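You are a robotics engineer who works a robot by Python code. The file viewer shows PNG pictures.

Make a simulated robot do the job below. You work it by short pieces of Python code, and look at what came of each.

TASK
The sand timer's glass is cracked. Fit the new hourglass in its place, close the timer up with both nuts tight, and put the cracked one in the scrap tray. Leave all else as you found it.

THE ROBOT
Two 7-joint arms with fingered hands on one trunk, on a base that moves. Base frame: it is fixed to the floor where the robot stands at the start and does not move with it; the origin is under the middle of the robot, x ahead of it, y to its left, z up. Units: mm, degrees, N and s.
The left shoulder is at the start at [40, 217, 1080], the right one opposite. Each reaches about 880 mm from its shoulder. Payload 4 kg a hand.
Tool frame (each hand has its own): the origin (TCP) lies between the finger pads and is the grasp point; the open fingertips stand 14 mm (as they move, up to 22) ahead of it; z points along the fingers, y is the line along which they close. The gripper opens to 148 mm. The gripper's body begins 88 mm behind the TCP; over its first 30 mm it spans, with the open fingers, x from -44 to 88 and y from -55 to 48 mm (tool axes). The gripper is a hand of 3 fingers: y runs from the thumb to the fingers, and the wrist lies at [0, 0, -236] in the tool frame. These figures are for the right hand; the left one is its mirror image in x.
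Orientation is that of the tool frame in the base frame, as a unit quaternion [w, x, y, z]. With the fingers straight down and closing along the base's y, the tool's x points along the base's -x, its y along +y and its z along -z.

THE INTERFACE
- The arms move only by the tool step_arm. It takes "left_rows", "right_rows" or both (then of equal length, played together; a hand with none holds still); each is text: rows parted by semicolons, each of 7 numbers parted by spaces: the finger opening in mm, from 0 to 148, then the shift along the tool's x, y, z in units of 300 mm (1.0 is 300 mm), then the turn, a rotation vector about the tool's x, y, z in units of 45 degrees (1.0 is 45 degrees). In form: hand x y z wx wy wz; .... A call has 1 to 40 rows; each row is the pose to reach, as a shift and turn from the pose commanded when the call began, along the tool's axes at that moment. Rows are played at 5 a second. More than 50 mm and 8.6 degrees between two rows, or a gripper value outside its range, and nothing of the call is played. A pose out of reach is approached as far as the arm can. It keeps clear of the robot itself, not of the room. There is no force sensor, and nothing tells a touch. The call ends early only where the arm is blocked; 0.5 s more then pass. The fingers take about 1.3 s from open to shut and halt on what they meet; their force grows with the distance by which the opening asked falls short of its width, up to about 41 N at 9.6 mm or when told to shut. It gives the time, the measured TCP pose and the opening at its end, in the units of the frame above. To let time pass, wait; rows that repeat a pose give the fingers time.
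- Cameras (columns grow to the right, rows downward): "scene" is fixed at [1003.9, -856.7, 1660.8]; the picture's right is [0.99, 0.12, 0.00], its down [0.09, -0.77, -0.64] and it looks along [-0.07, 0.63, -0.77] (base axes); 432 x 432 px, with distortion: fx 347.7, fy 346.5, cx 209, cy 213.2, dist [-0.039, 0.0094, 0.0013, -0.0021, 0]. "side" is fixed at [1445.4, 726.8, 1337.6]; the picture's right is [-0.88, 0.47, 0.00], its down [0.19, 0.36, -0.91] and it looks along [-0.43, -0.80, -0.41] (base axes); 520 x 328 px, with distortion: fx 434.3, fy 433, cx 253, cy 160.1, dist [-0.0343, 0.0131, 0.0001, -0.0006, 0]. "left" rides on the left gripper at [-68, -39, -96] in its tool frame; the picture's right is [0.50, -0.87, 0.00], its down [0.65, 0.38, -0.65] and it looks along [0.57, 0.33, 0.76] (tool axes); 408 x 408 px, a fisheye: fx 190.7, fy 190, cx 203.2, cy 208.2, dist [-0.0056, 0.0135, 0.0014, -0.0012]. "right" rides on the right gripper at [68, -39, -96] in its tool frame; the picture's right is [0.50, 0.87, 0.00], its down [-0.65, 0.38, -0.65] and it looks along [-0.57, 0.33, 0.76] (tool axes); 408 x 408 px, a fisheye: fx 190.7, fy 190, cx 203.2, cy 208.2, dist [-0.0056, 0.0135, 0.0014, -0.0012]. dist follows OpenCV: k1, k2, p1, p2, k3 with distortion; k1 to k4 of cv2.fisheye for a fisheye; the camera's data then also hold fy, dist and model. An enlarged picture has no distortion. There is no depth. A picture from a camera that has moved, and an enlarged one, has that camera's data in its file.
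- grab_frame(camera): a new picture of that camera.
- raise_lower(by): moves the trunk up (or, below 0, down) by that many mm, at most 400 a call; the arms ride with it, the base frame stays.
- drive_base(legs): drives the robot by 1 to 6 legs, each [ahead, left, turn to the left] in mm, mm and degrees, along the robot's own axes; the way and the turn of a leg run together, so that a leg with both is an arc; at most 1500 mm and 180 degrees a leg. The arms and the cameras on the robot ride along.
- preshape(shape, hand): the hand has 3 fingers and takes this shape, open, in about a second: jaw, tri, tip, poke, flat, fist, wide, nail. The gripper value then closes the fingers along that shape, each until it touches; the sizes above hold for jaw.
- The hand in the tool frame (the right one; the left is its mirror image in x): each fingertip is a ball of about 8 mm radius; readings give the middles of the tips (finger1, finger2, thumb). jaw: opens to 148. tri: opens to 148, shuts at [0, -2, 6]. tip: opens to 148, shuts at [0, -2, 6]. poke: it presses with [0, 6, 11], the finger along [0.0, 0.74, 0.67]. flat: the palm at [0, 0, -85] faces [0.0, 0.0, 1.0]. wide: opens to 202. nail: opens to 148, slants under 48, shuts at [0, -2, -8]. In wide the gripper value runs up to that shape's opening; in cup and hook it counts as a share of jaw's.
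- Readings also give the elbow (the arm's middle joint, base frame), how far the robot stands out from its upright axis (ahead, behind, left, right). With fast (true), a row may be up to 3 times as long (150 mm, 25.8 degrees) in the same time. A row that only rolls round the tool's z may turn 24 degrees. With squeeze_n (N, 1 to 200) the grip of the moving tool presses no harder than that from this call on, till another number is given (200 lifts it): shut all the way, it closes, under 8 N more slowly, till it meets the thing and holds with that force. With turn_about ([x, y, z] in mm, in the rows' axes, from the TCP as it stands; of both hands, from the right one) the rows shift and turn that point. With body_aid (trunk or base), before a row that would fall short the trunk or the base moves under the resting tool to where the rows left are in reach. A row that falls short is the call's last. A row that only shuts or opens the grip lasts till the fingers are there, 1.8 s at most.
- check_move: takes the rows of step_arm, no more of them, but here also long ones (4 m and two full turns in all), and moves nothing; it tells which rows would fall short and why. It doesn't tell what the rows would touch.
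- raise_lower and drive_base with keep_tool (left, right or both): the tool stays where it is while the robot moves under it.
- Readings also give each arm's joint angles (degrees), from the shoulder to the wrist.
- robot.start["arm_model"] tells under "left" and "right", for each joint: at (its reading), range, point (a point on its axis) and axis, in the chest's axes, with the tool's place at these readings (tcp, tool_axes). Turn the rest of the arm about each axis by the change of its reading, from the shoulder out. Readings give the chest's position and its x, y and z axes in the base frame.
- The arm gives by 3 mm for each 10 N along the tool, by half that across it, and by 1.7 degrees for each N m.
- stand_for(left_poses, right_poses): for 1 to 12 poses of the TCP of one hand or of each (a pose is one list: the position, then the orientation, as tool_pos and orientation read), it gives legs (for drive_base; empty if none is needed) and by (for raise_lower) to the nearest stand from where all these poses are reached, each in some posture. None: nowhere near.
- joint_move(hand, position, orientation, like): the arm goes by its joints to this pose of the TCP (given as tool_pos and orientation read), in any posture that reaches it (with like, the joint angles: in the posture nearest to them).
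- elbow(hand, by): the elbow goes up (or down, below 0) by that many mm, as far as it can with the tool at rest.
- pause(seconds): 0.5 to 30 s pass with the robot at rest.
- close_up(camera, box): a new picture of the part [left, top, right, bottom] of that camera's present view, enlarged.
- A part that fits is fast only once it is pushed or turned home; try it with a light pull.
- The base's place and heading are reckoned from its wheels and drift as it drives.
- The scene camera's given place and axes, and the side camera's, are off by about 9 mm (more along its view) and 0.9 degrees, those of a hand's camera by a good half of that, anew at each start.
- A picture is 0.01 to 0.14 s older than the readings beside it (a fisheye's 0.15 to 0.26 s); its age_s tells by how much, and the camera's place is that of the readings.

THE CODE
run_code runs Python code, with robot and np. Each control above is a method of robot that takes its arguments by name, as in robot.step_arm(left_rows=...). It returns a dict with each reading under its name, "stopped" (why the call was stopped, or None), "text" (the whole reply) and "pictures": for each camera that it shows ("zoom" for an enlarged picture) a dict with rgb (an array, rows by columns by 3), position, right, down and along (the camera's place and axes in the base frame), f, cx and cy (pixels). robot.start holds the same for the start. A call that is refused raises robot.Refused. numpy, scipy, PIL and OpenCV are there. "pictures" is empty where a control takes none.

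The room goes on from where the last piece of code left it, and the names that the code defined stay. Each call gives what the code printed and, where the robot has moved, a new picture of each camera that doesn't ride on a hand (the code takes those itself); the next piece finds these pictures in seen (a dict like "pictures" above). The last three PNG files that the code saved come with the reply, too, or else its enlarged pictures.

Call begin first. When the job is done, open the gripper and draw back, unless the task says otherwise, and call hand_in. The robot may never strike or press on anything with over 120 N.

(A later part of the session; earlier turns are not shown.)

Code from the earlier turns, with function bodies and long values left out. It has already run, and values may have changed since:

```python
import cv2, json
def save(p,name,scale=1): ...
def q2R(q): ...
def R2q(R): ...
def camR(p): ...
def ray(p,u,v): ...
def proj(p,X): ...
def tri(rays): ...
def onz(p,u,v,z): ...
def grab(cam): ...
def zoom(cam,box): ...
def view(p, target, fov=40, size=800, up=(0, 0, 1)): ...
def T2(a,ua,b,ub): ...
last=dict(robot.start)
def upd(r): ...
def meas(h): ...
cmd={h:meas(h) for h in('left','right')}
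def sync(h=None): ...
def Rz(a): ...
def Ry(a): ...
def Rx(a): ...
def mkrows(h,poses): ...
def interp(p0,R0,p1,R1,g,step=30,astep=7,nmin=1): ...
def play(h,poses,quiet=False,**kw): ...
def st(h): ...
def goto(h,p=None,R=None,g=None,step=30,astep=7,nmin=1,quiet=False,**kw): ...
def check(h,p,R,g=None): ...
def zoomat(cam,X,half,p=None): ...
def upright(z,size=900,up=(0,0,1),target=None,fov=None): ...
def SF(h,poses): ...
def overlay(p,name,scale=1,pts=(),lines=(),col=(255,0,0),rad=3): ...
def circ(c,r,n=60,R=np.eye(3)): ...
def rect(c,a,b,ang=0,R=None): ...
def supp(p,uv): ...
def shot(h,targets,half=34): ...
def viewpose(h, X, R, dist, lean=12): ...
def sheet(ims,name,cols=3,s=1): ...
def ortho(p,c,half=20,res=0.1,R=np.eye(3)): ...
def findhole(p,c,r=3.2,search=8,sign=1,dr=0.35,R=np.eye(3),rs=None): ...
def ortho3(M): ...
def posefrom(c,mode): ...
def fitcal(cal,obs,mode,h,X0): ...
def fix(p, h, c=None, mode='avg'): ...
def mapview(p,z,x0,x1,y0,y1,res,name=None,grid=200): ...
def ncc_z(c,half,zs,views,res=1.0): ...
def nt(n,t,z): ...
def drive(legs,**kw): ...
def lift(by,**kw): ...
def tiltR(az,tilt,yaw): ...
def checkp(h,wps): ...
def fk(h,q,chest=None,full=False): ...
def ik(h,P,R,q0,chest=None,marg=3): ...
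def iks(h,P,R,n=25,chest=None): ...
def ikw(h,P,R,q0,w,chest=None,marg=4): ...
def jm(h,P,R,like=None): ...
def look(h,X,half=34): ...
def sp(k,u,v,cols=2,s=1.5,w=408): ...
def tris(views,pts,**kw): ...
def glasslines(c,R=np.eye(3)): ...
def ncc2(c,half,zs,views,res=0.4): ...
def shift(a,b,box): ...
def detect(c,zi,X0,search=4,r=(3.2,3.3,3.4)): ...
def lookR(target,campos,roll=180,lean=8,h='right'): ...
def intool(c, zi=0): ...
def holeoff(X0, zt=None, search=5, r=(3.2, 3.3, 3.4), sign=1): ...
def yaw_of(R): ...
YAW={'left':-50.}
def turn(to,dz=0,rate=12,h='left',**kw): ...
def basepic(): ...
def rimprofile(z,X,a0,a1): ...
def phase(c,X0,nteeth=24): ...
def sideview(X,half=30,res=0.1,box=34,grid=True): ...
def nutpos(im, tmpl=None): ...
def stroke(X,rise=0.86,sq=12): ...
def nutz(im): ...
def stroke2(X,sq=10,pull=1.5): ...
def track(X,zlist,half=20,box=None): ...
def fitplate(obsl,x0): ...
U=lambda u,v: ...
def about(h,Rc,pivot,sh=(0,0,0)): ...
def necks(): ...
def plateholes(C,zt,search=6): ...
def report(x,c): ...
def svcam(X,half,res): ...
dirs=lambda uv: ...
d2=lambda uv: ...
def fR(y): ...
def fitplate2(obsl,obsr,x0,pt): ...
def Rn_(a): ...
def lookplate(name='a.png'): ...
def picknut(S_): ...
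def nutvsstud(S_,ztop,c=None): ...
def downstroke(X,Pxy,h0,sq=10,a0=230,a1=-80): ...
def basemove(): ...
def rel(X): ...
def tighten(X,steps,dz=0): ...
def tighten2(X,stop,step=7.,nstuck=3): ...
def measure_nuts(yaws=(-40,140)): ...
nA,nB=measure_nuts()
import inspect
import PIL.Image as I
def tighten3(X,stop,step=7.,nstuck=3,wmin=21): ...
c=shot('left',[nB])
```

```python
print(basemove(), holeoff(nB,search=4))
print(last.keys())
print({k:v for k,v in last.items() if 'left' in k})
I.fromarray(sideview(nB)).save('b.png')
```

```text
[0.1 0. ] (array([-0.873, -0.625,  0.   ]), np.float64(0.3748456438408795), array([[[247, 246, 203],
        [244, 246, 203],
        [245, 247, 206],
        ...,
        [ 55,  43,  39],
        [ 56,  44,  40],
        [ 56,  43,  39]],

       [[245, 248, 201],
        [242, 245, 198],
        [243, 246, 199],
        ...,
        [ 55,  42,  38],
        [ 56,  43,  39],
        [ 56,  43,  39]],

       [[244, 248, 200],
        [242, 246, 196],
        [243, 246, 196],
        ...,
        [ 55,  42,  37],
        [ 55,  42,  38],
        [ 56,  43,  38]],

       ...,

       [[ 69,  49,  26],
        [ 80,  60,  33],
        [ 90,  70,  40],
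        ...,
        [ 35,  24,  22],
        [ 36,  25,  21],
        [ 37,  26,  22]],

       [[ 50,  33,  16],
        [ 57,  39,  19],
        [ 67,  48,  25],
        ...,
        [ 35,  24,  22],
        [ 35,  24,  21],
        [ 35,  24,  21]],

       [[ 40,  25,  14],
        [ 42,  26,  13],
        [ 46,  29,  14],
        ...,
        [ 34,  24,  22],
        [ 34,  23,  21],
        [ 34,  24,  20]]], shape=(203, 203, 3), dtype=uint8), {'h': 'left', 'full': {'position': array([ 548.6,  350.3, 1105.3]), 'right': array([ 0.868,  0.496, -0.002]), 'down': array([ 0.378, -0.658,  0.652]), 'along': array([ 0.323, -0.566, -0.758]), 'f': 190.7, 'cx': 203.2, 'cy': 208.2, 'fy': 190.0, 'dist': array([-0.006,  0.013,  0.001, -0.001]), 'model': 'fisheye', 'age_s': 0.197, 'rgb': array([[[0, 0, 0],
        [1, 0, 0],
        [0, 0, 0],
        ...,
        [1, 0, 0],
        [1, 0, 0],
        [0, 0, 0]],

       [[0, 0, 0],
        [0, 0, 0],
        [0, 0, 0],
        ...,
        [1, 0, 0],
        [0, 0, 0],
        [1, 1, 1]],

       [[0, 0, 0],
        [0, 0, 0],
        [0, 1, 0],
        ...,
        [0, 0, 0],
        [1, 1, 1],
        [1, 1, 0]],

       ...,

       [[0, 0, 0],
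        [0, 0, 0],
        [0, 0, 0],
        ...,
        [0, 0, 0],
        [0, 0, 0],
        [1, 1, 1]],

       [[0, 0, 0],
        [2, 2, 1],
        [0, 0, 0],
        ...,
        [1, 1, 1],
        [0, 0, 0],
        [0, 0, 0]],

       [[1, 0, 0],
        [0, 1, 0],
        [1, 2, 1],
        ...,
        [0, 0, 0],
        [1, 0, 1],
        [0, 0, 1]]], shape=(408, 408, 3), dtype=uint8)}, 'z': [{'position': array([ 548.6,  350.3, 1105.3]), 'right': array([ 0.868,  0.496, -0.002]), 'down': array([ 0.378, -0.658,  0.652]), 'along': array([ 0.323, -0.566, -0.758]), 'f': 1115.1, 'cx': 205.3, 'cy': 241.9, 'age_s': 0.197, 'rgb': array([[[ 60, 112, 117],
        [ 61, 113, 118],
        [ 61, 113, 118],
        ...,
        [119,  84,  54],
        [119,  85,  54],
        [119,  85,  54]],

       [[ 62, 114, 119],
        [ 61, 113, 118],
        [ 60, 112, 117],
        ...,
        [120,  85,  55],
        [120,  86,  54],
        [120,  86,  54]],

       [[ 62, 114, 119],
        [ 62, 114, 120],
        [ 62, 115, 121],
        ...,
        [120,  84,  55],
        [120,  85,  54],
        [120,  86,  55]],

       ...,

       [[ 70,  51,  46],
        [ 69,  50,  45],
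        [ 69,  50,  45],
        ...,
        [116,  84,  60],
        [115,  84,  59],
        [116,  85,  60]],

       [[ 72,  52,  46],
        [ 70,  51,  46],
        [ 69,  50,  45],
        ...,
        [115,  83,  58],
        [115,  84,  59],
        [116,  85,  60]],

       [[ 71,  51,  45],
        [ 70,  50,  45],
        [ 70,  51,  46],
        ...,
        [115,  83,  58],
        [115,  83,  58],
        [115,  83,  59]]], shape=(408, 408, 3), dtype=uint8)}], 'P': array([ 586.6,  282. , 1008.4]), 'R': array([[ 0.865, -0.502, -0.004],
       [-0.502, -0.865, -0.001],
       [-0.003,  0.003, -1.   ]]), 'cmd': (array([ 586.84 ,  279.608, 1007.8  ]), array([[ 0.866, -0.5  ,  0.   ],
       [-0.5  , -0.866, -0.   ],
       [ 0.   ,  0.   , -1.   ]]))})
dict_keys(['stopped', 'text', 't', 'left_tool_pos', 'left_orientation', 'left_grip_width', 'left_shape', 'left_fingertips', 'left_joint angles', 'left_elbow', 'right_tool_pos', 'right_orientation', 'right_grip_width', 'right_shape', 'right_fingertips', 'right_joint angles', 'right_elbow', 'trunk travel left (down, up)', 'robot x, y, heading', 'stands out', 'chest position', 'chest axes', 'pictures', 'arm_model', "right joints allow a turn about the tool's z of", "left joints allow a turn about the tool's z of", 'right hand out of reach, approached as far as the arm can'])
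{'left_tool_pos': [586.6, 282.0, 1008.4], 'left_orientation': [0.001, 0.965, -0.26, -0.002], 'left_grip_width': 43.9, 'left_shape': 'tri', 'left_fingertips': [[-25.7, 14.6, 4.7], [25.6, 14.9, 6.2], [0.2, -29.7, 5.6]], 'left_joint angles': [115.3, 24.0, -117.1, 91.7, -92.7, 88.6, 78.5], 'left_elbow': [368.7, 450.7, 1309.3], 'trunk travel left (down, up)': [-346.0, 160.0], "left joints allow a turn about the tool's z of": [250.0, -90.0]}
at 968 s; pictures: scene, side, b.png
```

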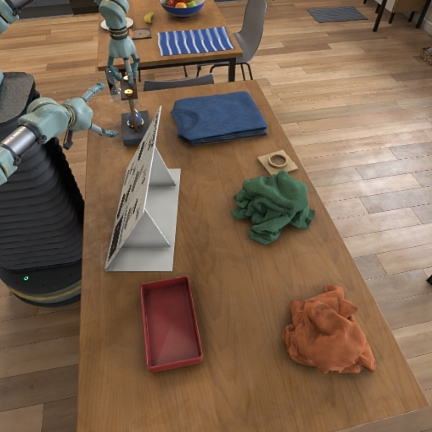

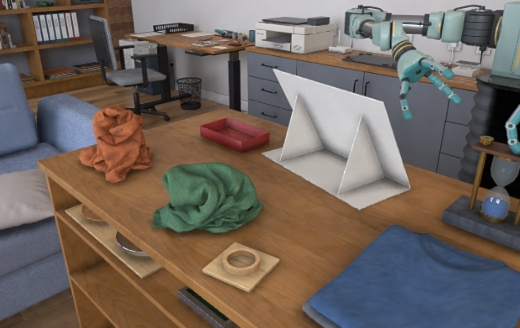

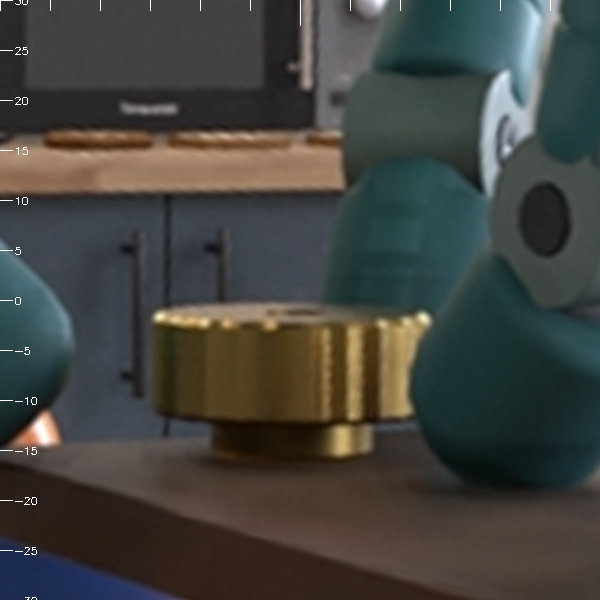

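```python
goto('left',p=cmd['left'][0]+[-0.8,-0.8,0],quiet=True)
goto('left',g=0,squeeze_n=22)
print(last['left_fingertips'])
def tighten4(X,nmax,step=4.,nstuck=4,wmin=21,latmax=5.5):
    p0=rel(X); n=0; tot=0; y0=YAW['left']; f0=np.array(last['left_fingertips'])
    for i in range(nmax):
        y=YAW['left']-step; turn(y,rate=2,quiet=True); p=rel(X); bm=basemove()
        moved=((p0[0]-p[0])+5)%15-5; tot+=moved; f=np.array(last['left_fingertips'])
        print(round(y,1),'nut %.1f tot %.1f lag %.1f'%(moved,tot,y0-y-tot),'q %.2f'%p[2],'base',bm,'w',last['left_grip_width'],'yawlag %.1f'%((yaw_of(meas('left')[1])-y+180)%360-180),'tips',(f-f0).round(1).tolist()); p0=p
        if bm is not None and np.linalg.norm(bm)>1.5: print('timer moves'); return 'moves'
        if last['left_grip_width']<wmin: print('narrow'); return 'narrow'
        if np.abs(f-f0).max()>latmax: print('finger shifts'); return 'shift'
        n=n+1 if moved<1.5 else 0
        if n>=nstuck: print('nut stands'); return 'stands'
r=tighten4(nB,10)
c=shot('left',[nB]); 
I.fromarray(c['z'][0]['rgb']).save('a.png')
I.fromarray(sideview(nB)).save('b.png')
```

```text
left t 969.9 pos [ 585.2  281.8 1008.5] err [-0.84   2.992  0.7  ] aerr [-0.051  0.251 -0.158] grip 20.7 J [115.3, 24.1, -117.1, 91.9, -92.7, 88.5, 78.7]
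[[-15.9, 9.0, 6.4], [16.4, 9.1, 5.9], [0.2, -17.9, 5.5]]
146.0 nut -0.0 tot -0.0 lag 4.0 q 0.19 base [0. 0.] w 20.7 yawlag 0.4 tips [[0.5, 1.5, -1.2], [0.0, 0.0, 0.0], [-0.2, -0.5, -0.6]]
narrow
at 972 s; pictures: scene, side, a.png, b.png
```

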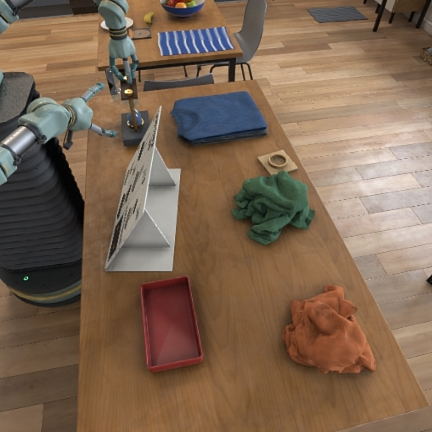

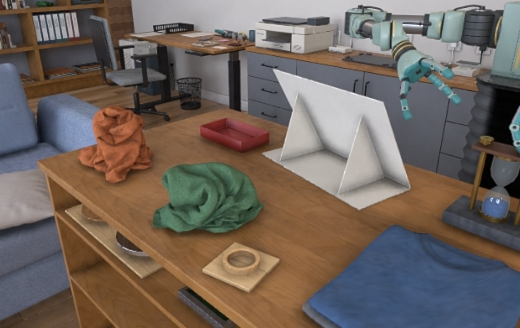

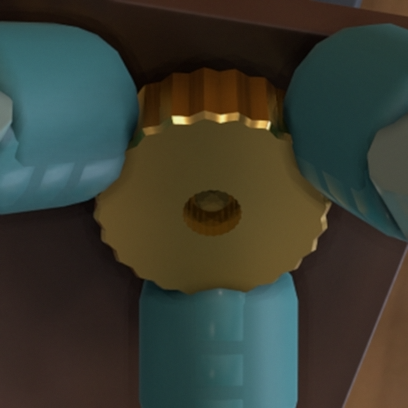

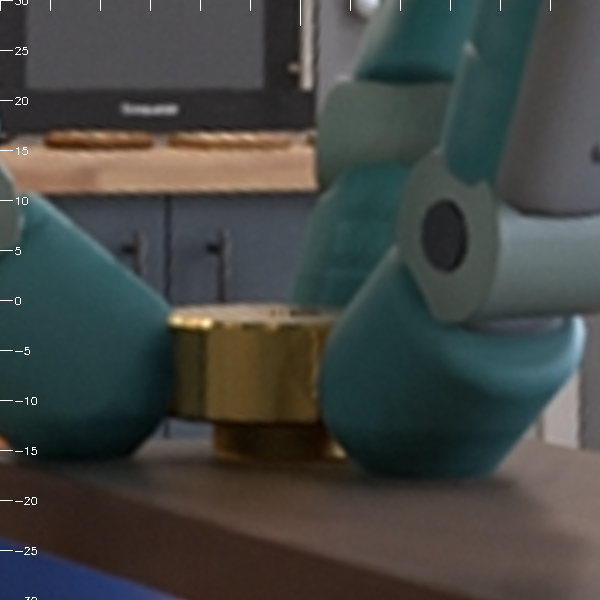

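```python
r=tighten4(nB,8,wmin=18)
c=shot('left',[nB]); 
I.fromarray(c['z'][0]['rgb']).save('a.png')
I.fromarray(sideview(nB)).save('b.png')
```

```text
142.0 nut 0.2 tot 0.2 lag 3.8 q 0.19 base [0.1 0. ] w 21.2 yawlag 0.4 tips [[2.3, -0.6, -0.9], [0.5, -1.6, 0.3], [0.0, 0.0, 0.0]]
138.0 nut 0.8 tot 0.9 lag 7.1 q 0.19 base [0. 0.] w 21.0 yawlag 0.3 tips [[0.0, -4.1, -1.0], [0.5, -1.6, 0.3], [0.3, 1.1, 0.1]]
134.0 nut 0.1 tot 1.0 lag 11.0 q 0.15 base [0.1 0. ] w 20.9 yawlag 0.2 tips [[0.5, -2.3, -0.5], [0.6, -2.2, -0.3], [0.3, 1.1, 0.1]]
130.0 nut 0.0 tot 1.0 lag 15.0 q 0.15 base [0.1 0. ] w 21.0 yawlag 0.5 tips [[0.7, -1.4, -0.5], [0.5, -1.8, -0.1], [0.3, 1.1, 0.1]]
nut stands
at 979 s; pictures: scene, side, a.png, b.png
```

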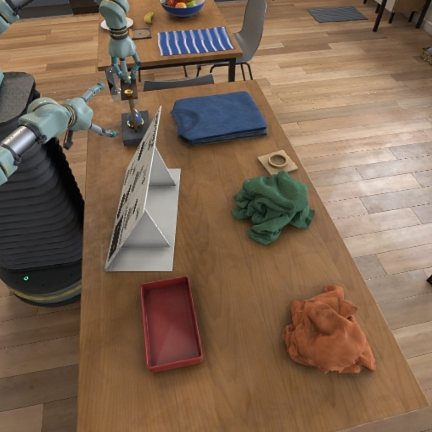

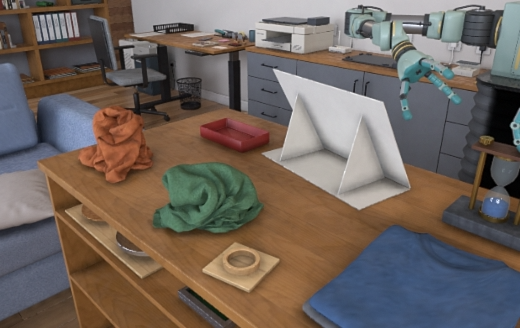

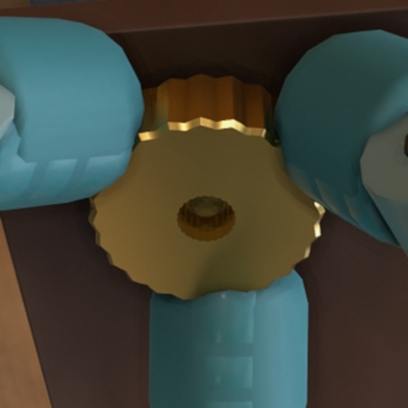

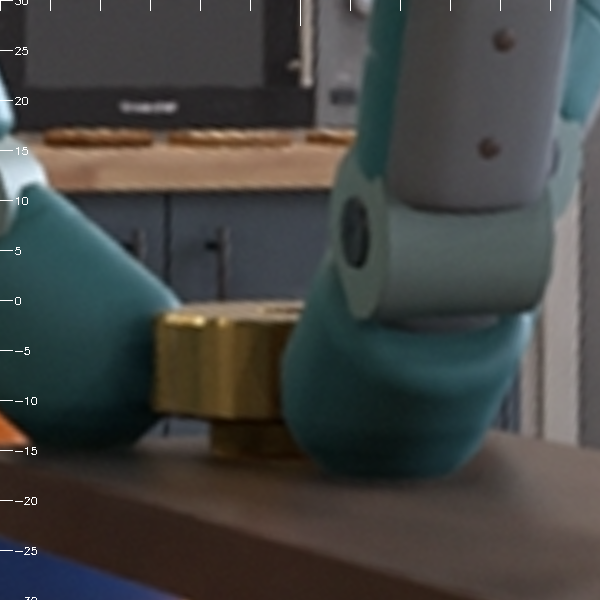

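```python
r=tighten4(nB,3,wmin=18,latmax=4.5)
c=shot('left',[nB]); 
I.fromarray(c['z'][0]['rgb']).save('a.png')
I.fromarray(sideview(nB)).save('b.png')
```

```text
126.0 nut 5.1 tot 5.1 lag -1.1 q 0.18 base [ 0.1 -0. ] w 21.8 yawlag 0.6 tips [[0.0, 0.0, 0.0], [-1.8, 1.4, 0.4], [0.0, 0.0, 0.0]]
122.0 nut 4.9 tot 10.0 lag -2.0 q 0.19 base [0.1 0. ] w 21.1 yawlag 0.7 tips [[-1.5, -0.3, -0.7], [-0.8, 2.7, 0.3], [0.0, 0.0, 0.0]]
118.0 nut 1.0 tot 11.0 lag 1.0 q 0.13 base [-0.  -0.5] w 14.2 yawlag 0.2 tips [[7.8, -16.0, -6.8], [-26.5, 0.9, -12.7], [-0.3, 5.9, -1.1]]
narrow
at 985 s; pictures: scene, side, a.png, b.png
```

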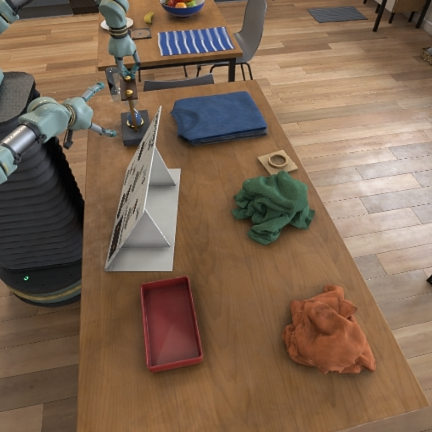

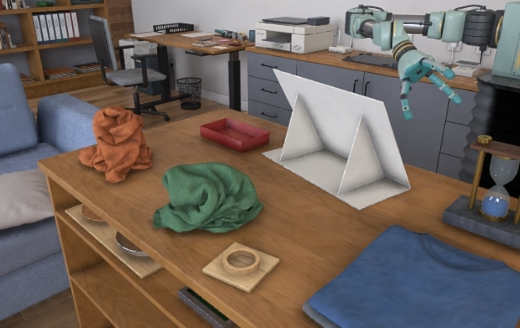

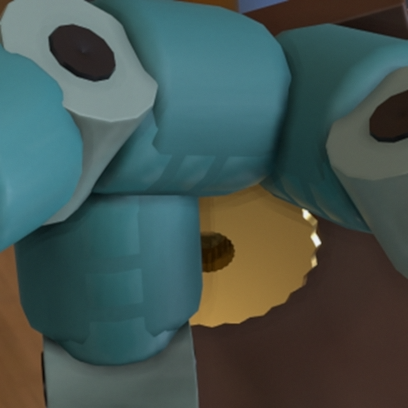

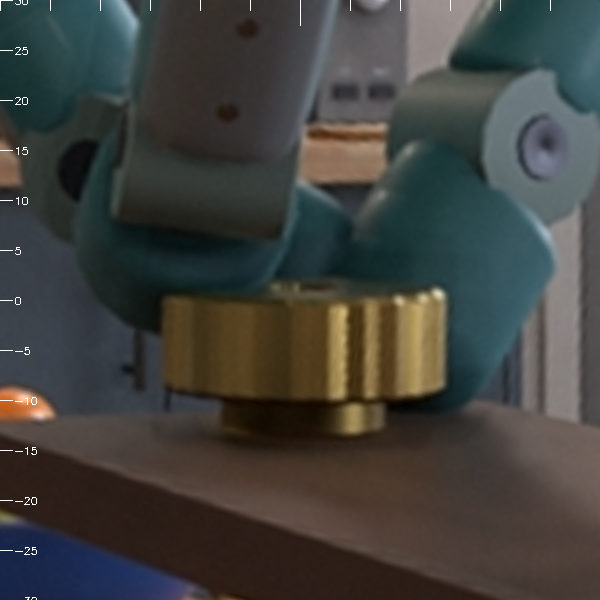

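```python
goto('left',g=20,squeeze_n=15,quiet=True)
goto('left',g=30,quiet=True)
goto('left',g=44)
print(basemove())
I.fromarray(sideview(nB)).save('a.png')
goto('left',p=cmd['left'][0]+[0,0,30],step=10)
I.fromarray(np.hstack([sideview(nB),sideview(nA)])).save('b.png')
print(basemove())
```

```text
left t 988.7 pos [ 580.   289.1 1023.8] err [-6.04  10.292 16.   ] aerr [-1.002 -0.333  0.151] grip 42.5 J [116.4, 24.8, -116.7, 91.1, -91.7, 89.7, 44.8]
[-2.3 -2.5]
left t 990.0 pos [ 585.2  283.8 1043.3] err [-0.84   4.992  5.5  ] aerr [-1.199 -0.215 -0.517] grip 51.9 J [118.5, 24.6, -116.1, 90.4, -90.5, 91.7, 43.0]
[-4.9 -5.1]
at 991 s; pictures: scene, side, a.png, b.png
```

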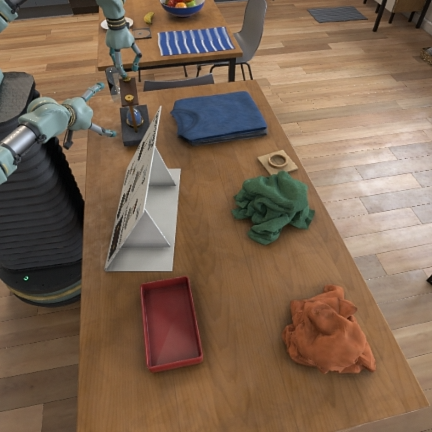

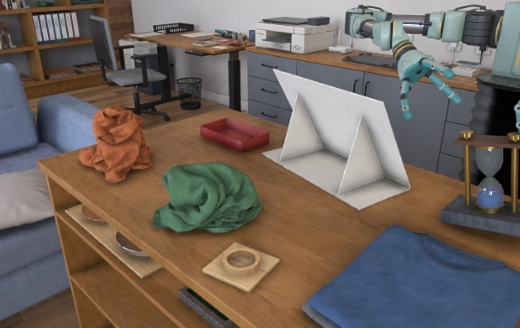

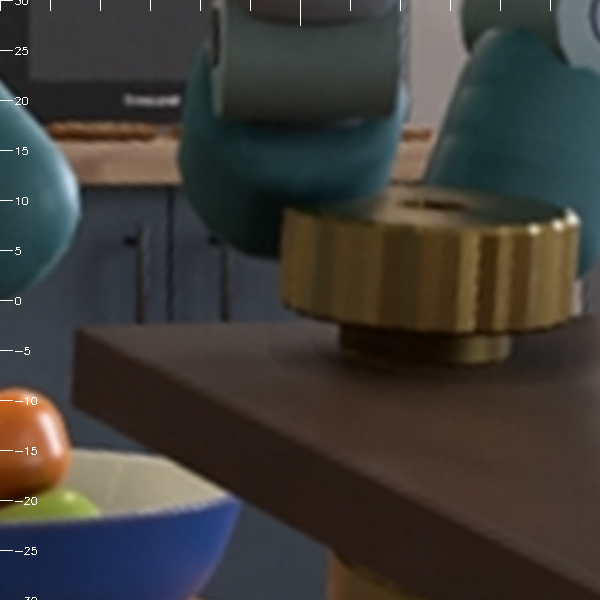

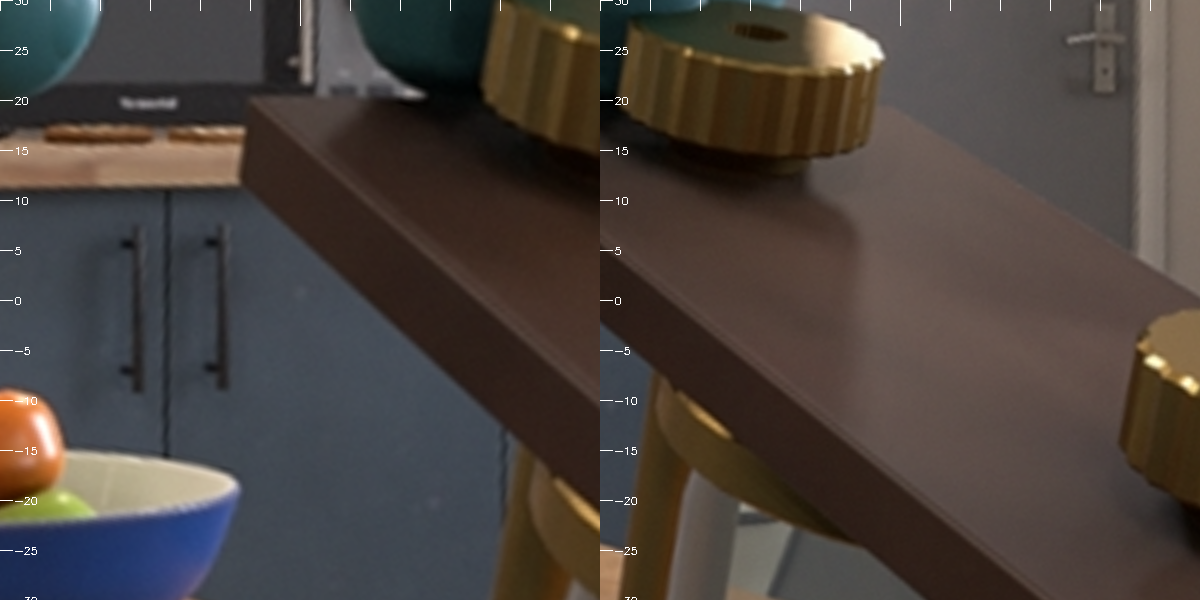

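```python
print(last['left_fingertips'], meas('left')[0], cmd['left'][0])
l=grab('left'); r_=grab('right')
zs=zoom('side',[420,90,520,250]); zc=zoom('scene',[85,30,175,160])
def up2(im,s=2): return cv2.resize(im,None,fx=s,fy=s,interpolation=cv2.INTER_CUBIC)
I.fromarray(np.hstack([up2(l['rgb']),up2(r_['rgb'])])).save('a.png')
I.fromarray(up2(zs['rgb'])).save('b.png')
I.fromarray(up2(zc['rgb'])).save('c.png')
```

```text
[[-25.1, 15.1, 5.9], [47.2, 14.9, 7.1], [-0.3, -30.2, 5.7]] [ 585.2  283.8 1043.3] [ 586.04   278.808 1037.8  ]
at 991 s; pictures: a.png, b.png, c.png
```

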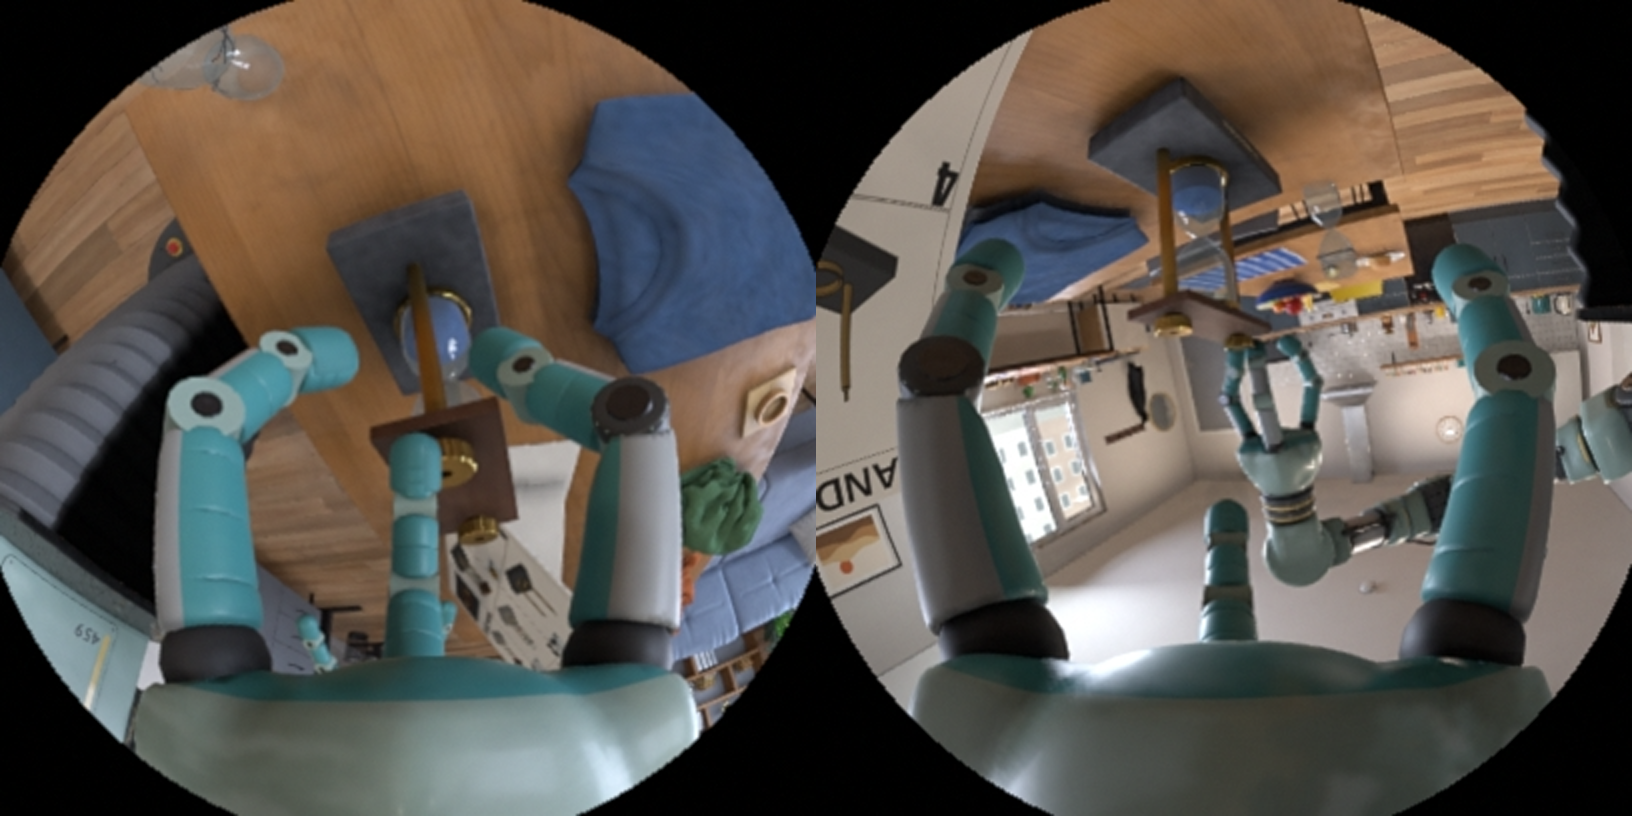

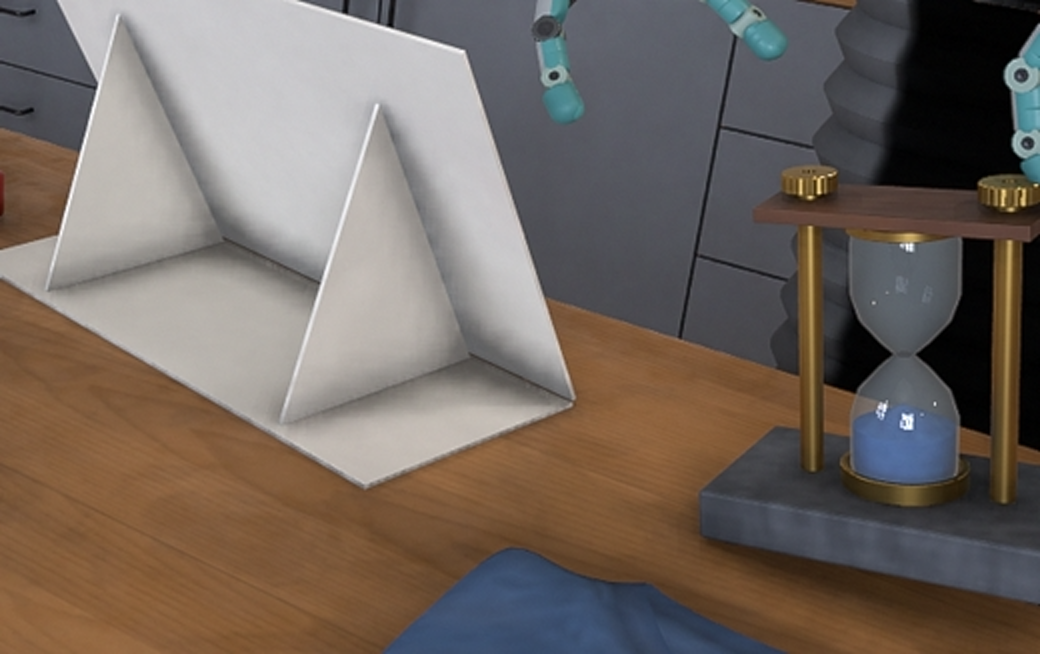

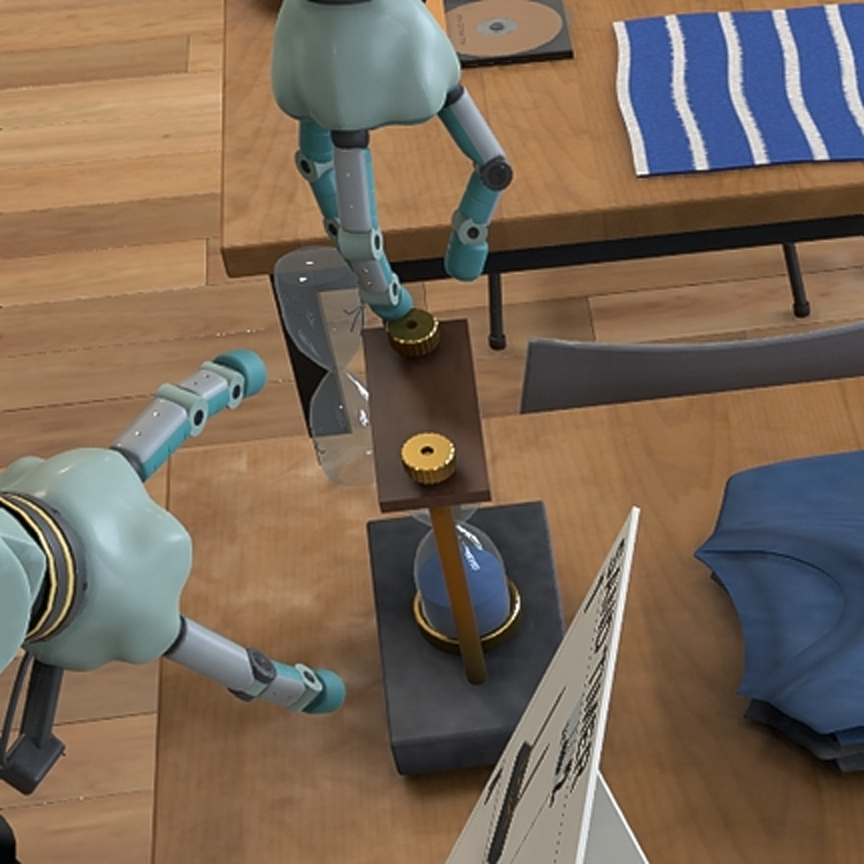

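```python
zl=zoom('left',[170,190,270,290]); zr=zoom('right',[180,140,260,220]); zs=zoom('scene',[108,48,144,84])
for z in (zl,zr,zs): print(z['rgb'].shape, z['position'])
I.fromarray(up2(zl['rgb'])).save('a.png'); I.fromarray(up2(zr['rgb'])).save('b.png'); I.fromarray(up2(zs['rgb'])).save('c.png')
```

```text
(408, 408, 3) [ 588.1  362.  1134.5]
(408, 408, 3) [ 524.2 -115.7 1027.7]
(432, 432, 3) [1004.  -856.7 1660.8]
at 991 s; pictures: a.png, b.png, c.png
```

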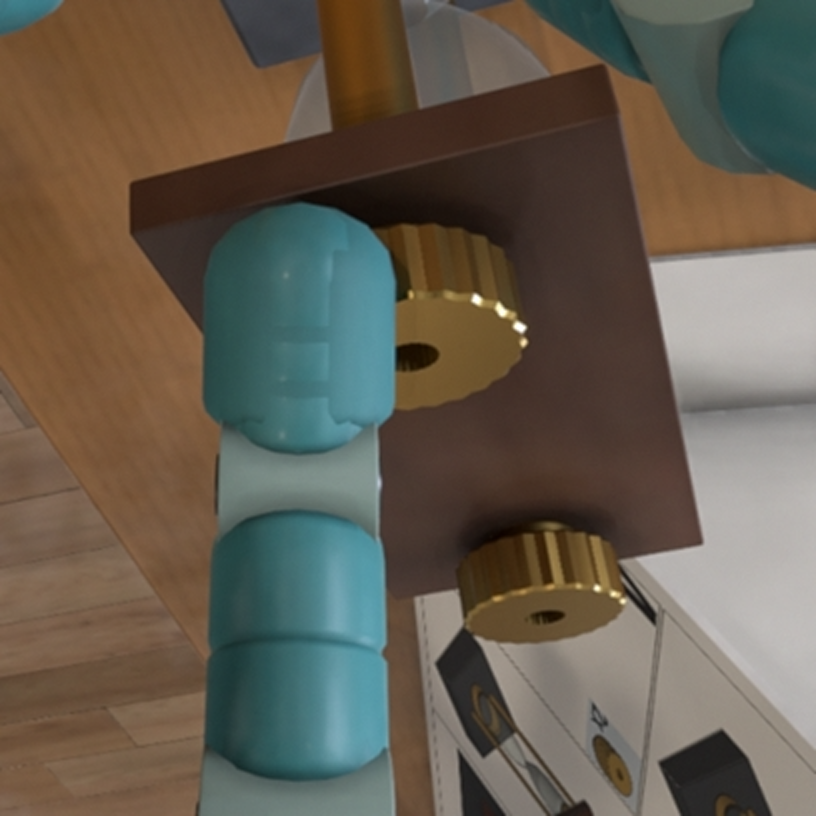

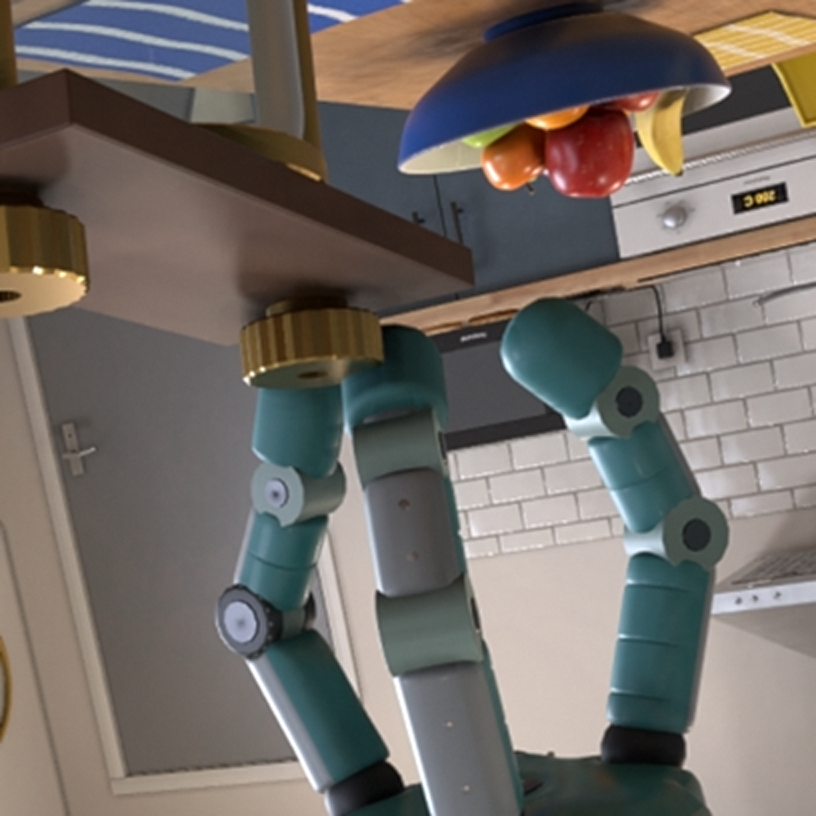

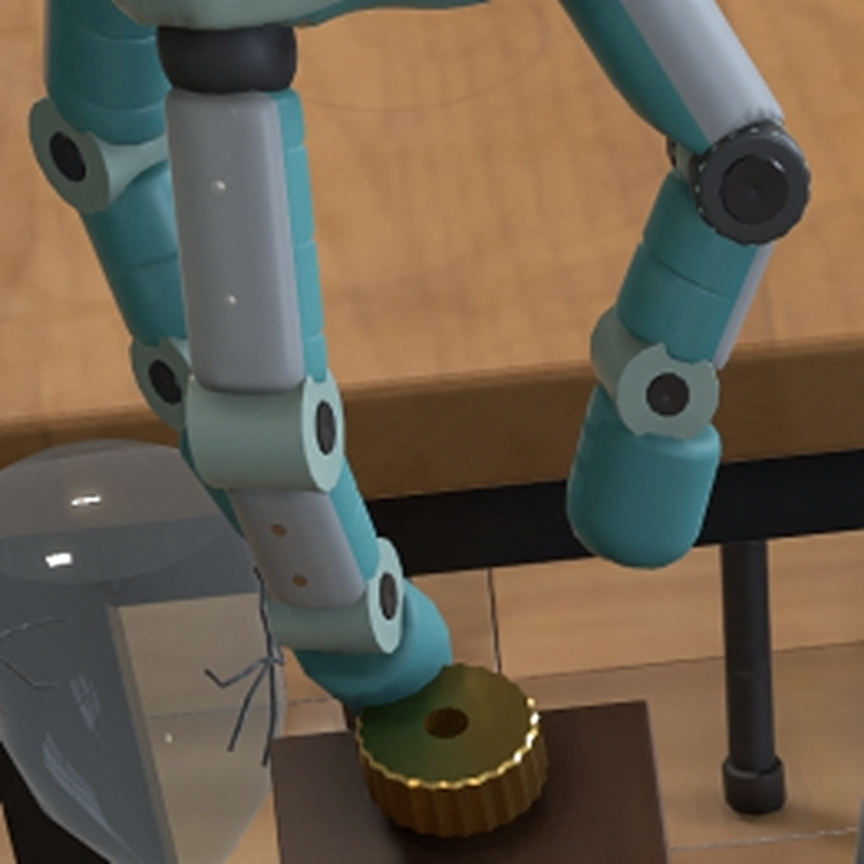

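```python
c=shot('left',[np.array([600,237,1031.])])
zlf=fix(zl,'left',c)
XB,e=tri([ray(zlf,414/2,357/2),ray(zs,447/2,722/2)]); print('B left+scene',XB,e)
XB2,e=tri([ray(zlf,414/2,357/2),ray(zr,314/2,375/2)]); print('B left+right',XB2,e)
XA2,e=tri([ray(zlf,545/2,617/2),ray(zr,8/2,296/2)]); print('A left+right',XA2,e)
# point on the left ray at known spacing
oB,dB=ray(zlf,414/2,357/2); oA,dA=ray(zlf,545/2,617/2)
Nn=np.array([0.961,0.277,0]); Tt=np.array([-0.277,0.961,0])
for X in (nA,nB,XB,XB2,XA2): print(np.round([X@Nn,X@Tt,X[2]],1))
for s in range(130,200,10): 
    X=oB+s*dB; print(s,np.round([X@Nn,X@Tt,X[2]],1))
r=upd(robot.pause(seconds=0.5)); st('left'); print(last['left_fingertips'])
P,R=meas('left'); 
for f in last['left_fingertips']:
    X=P+R@np.array(f); print('tip',np.round([X@Nn,X@Tt,X[2]],1))
```

```text
B left+scene [ 592.087  238.375 1032.258] [7.351 7.351]
B left+right [ 596.253  232.744 1022.657] [3.808 3.808]
A left+right [ 622.306  145.077 1004.564] [4.515 4.515]
[ 642.    11.8 1007. ]
[ 642.4  108.1 1007. ]
[ 635.    65.1 1032.3]
[ 637.5   58.5 1022.7]
[ 638.2  -33.  1004.6]
130 [ 647.2   90.8 1053.3]
140 [ 645.7   83.3 1046.8]
150 [ 644.3   75.8 1040.3]
160 [ 642.9   68.4 1033.8]
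170 [ 641.5   60.9 1027.3]
180 [ 640.    53.4 1020.8]
190 [ 638.6   46.  1014.3]
left t 992.3 pos [ 586.   283.9 1038.1] err [-0.04   5.092  0.3  ] aerr [ 0.098 -0.059 -0.006] grip 43.7 J [118.4, 24.0, -116.6, 90.8, -91.3, 91.7, 44.2]
[[-25.1, 15.1, 5.9], [26.6, 14.1, 4.9], [-0.3, -30.2, 5.7]]
tip [ 621.8  132.  1032.2]
tip [ 633.5   81.6 1033.1]
tip [ 671.3  117.  1032.5]
at 992 s; pictures: scene, side, 1760_zoom.png
```

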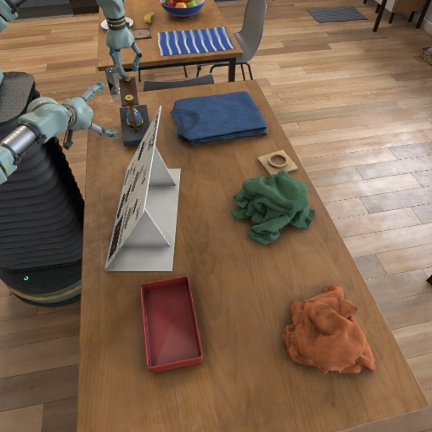

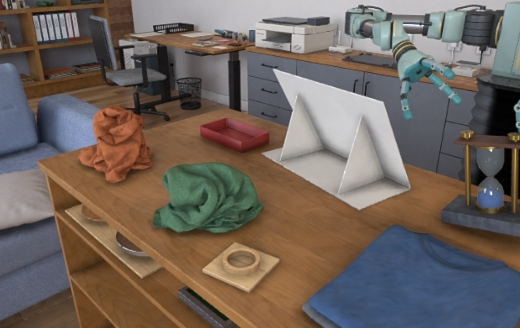

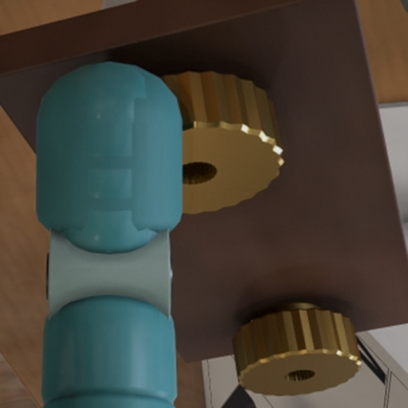

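```python
P0,R0=cmd['left']; P0=P0.copy()
def arcpos(th,d=148.,h=205.):  # contact point relative to the pivot
    a=np.radians(th); return d*np.cos(a)-h*np.sin(a), d*np.sin(a)+h*np.cos(a)
t12,z12=arcpos(12)
def arcP(th):
    t,z=arcpos(th); k=min(1,(12-th)/2)
    return P0+Tt*(t-t12)+np.array([0,0,z-z12-3*k])+Nn*2*min(1,(12-th)/6)
play('left',[(arcP(th),R0,44) for th in np.arange(11.5,7.9,-0.5)])
print(last['left_fingertips'],basemove())
zl=zoom('left',[170,190,270,290]); zr=zoom('right',[180,130,260,210])
I.fromarray(np.hstack([zl['rgb'],zr['rgb'][::-1,::-1]])).save('a.png')
```

```text
left t 994.5 pos [ 583.   302.4 1030.7] err [0.079 7.957 3.589] aerr [-0.157 -0.039 -0.104] grip 43.3 J [117.8, 26.1, -117.3, 91.5, -92.0, 90.9, 43.1]
[[-25.1, 15.1, 5.9], [24.1, 14.9, 5.2], [-0.3, -30.2, 5.7]] [-2.7 -3. ]
at 994 s; pictures: scene, side, a.png
```

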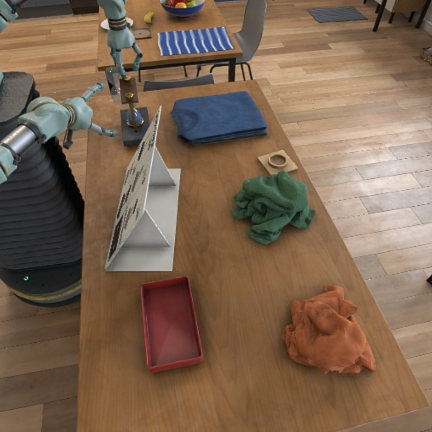

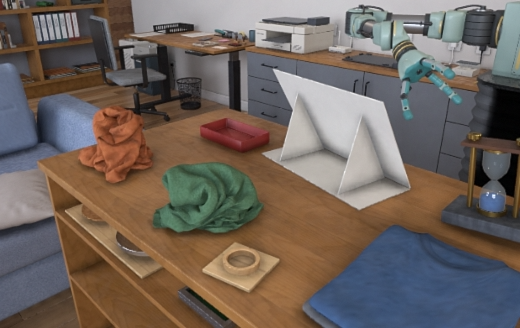

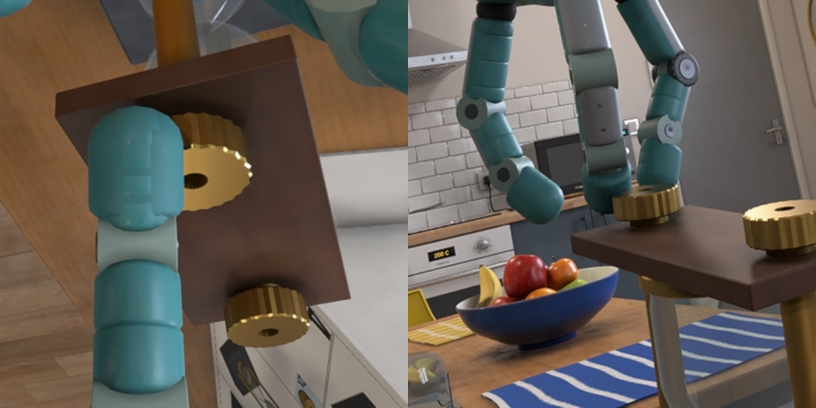

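```python
play('left',[(arcP(th)+[0,0,min(2,(8-th))],R0,44) for th in np.arange(7.5,2.9,-0.5)])
print(last['left_fingertips'],basemove())
play('left',[(arcP(th)+[0,0,2.5],R0,44) for th in np.arange(2.7,-0.1,-0.3)])
print(last['left_fingertips'],basemove())
zl=zoom('left',[170,190,270,290]); zr=zoom('right',[180,130,260,210])
I.fromarray(np.hstack([zl['rgb'],zr['rgb'][::-1,::-1]])).save('a.png')
I.fromarray(sideview(nB)).save('b.png')
```

```text
left t 997.0 pos [ 575.8  319.4 1018.8] err [-2.488  6.476  0.826] aerr [ 0.157  0.039 -0.262] grip 44.0 J [117.3, 28.6, -118.3, 93.0, -93.0, 90.0, 42.3]
[[-25.1, 15.1, 5.9], [26.4, 16.0, 6.0], [-0.3, -30.2, 5.7]] [-1.5 -1. ]
left t 999.4 pos [ 572.6  328.5 1014.7] err [-2.66   5.071  3.691] aerr [-0.216 -0.137 -0.163] grip 43.4 J [116.9, 30.1, -118.7, 93.5, -93.5, 89.4, 41.9]
[[-25.1, 15.1, 5.9], [28.2, 15.0, 7.0], [-0.3, -30.2, 5.7]] [-0.9 -0.2]
at 999 s; pictures: scene, side, a.png, b.png
```

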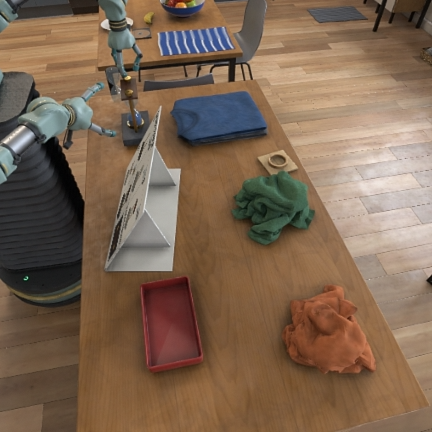

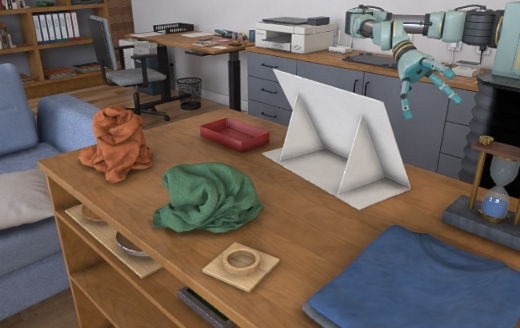

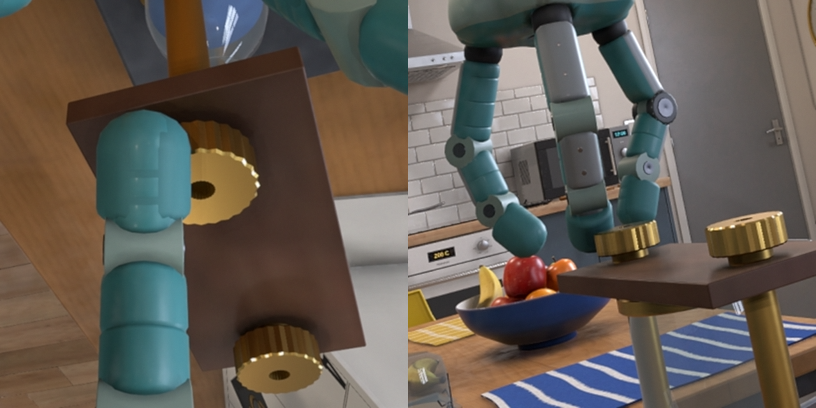

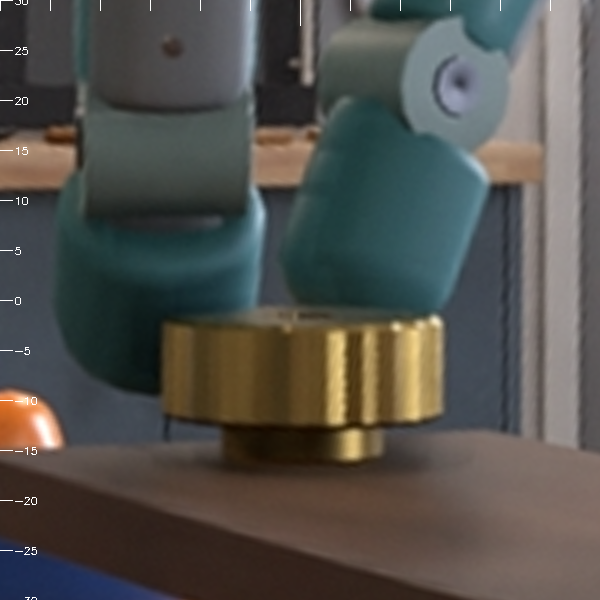

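```python
goto('left',p=cmd['left'][0]+Tt*10,step=2)
goto('left',p=cmd['left'][0]+[0,0,35],step=10)
print(last['left_fingertips'],basemove())
I.fromarray(np.hstack([sideview(nB),sideview(nA)])).save('a.png')
zs=zoom('side',[420,120,520,250]); I.fromarray(up2(zs['rgb'])).save('b.png')
zr=zoom('right',[130,30,270,190]); I.fromarray(up2(zr['rgb'][::-1,::-1])).save('c.png')
```

```text
left t 1001.3 pos [ 573.   336.1 1011.4] err [0.51  3.061 0.391] aerr [-0.059 -0.098 -0.104] grip 43.6 J [117.0, 31.1, -119.1, 94.0, -93.8, 89.2, 41.5]
left t 1002.7 pos [ 572.6  337.7 1047.2] err [0.11  4.661 1.191] aerr [ 0.098 -0.059 -0.006] grip 42.8 J [120.4, 30.5, -118.7, 92.1, -92.2, 93.2, 38.2]
[[-25.1, 15.1, 5.9], [26.7, 15.5, 6.2], [-0.3, -30.2, 5.7]] [-0.8 -0.2]
at 1003 s; pictures: scene, side, a.png, b.png, c.png
```

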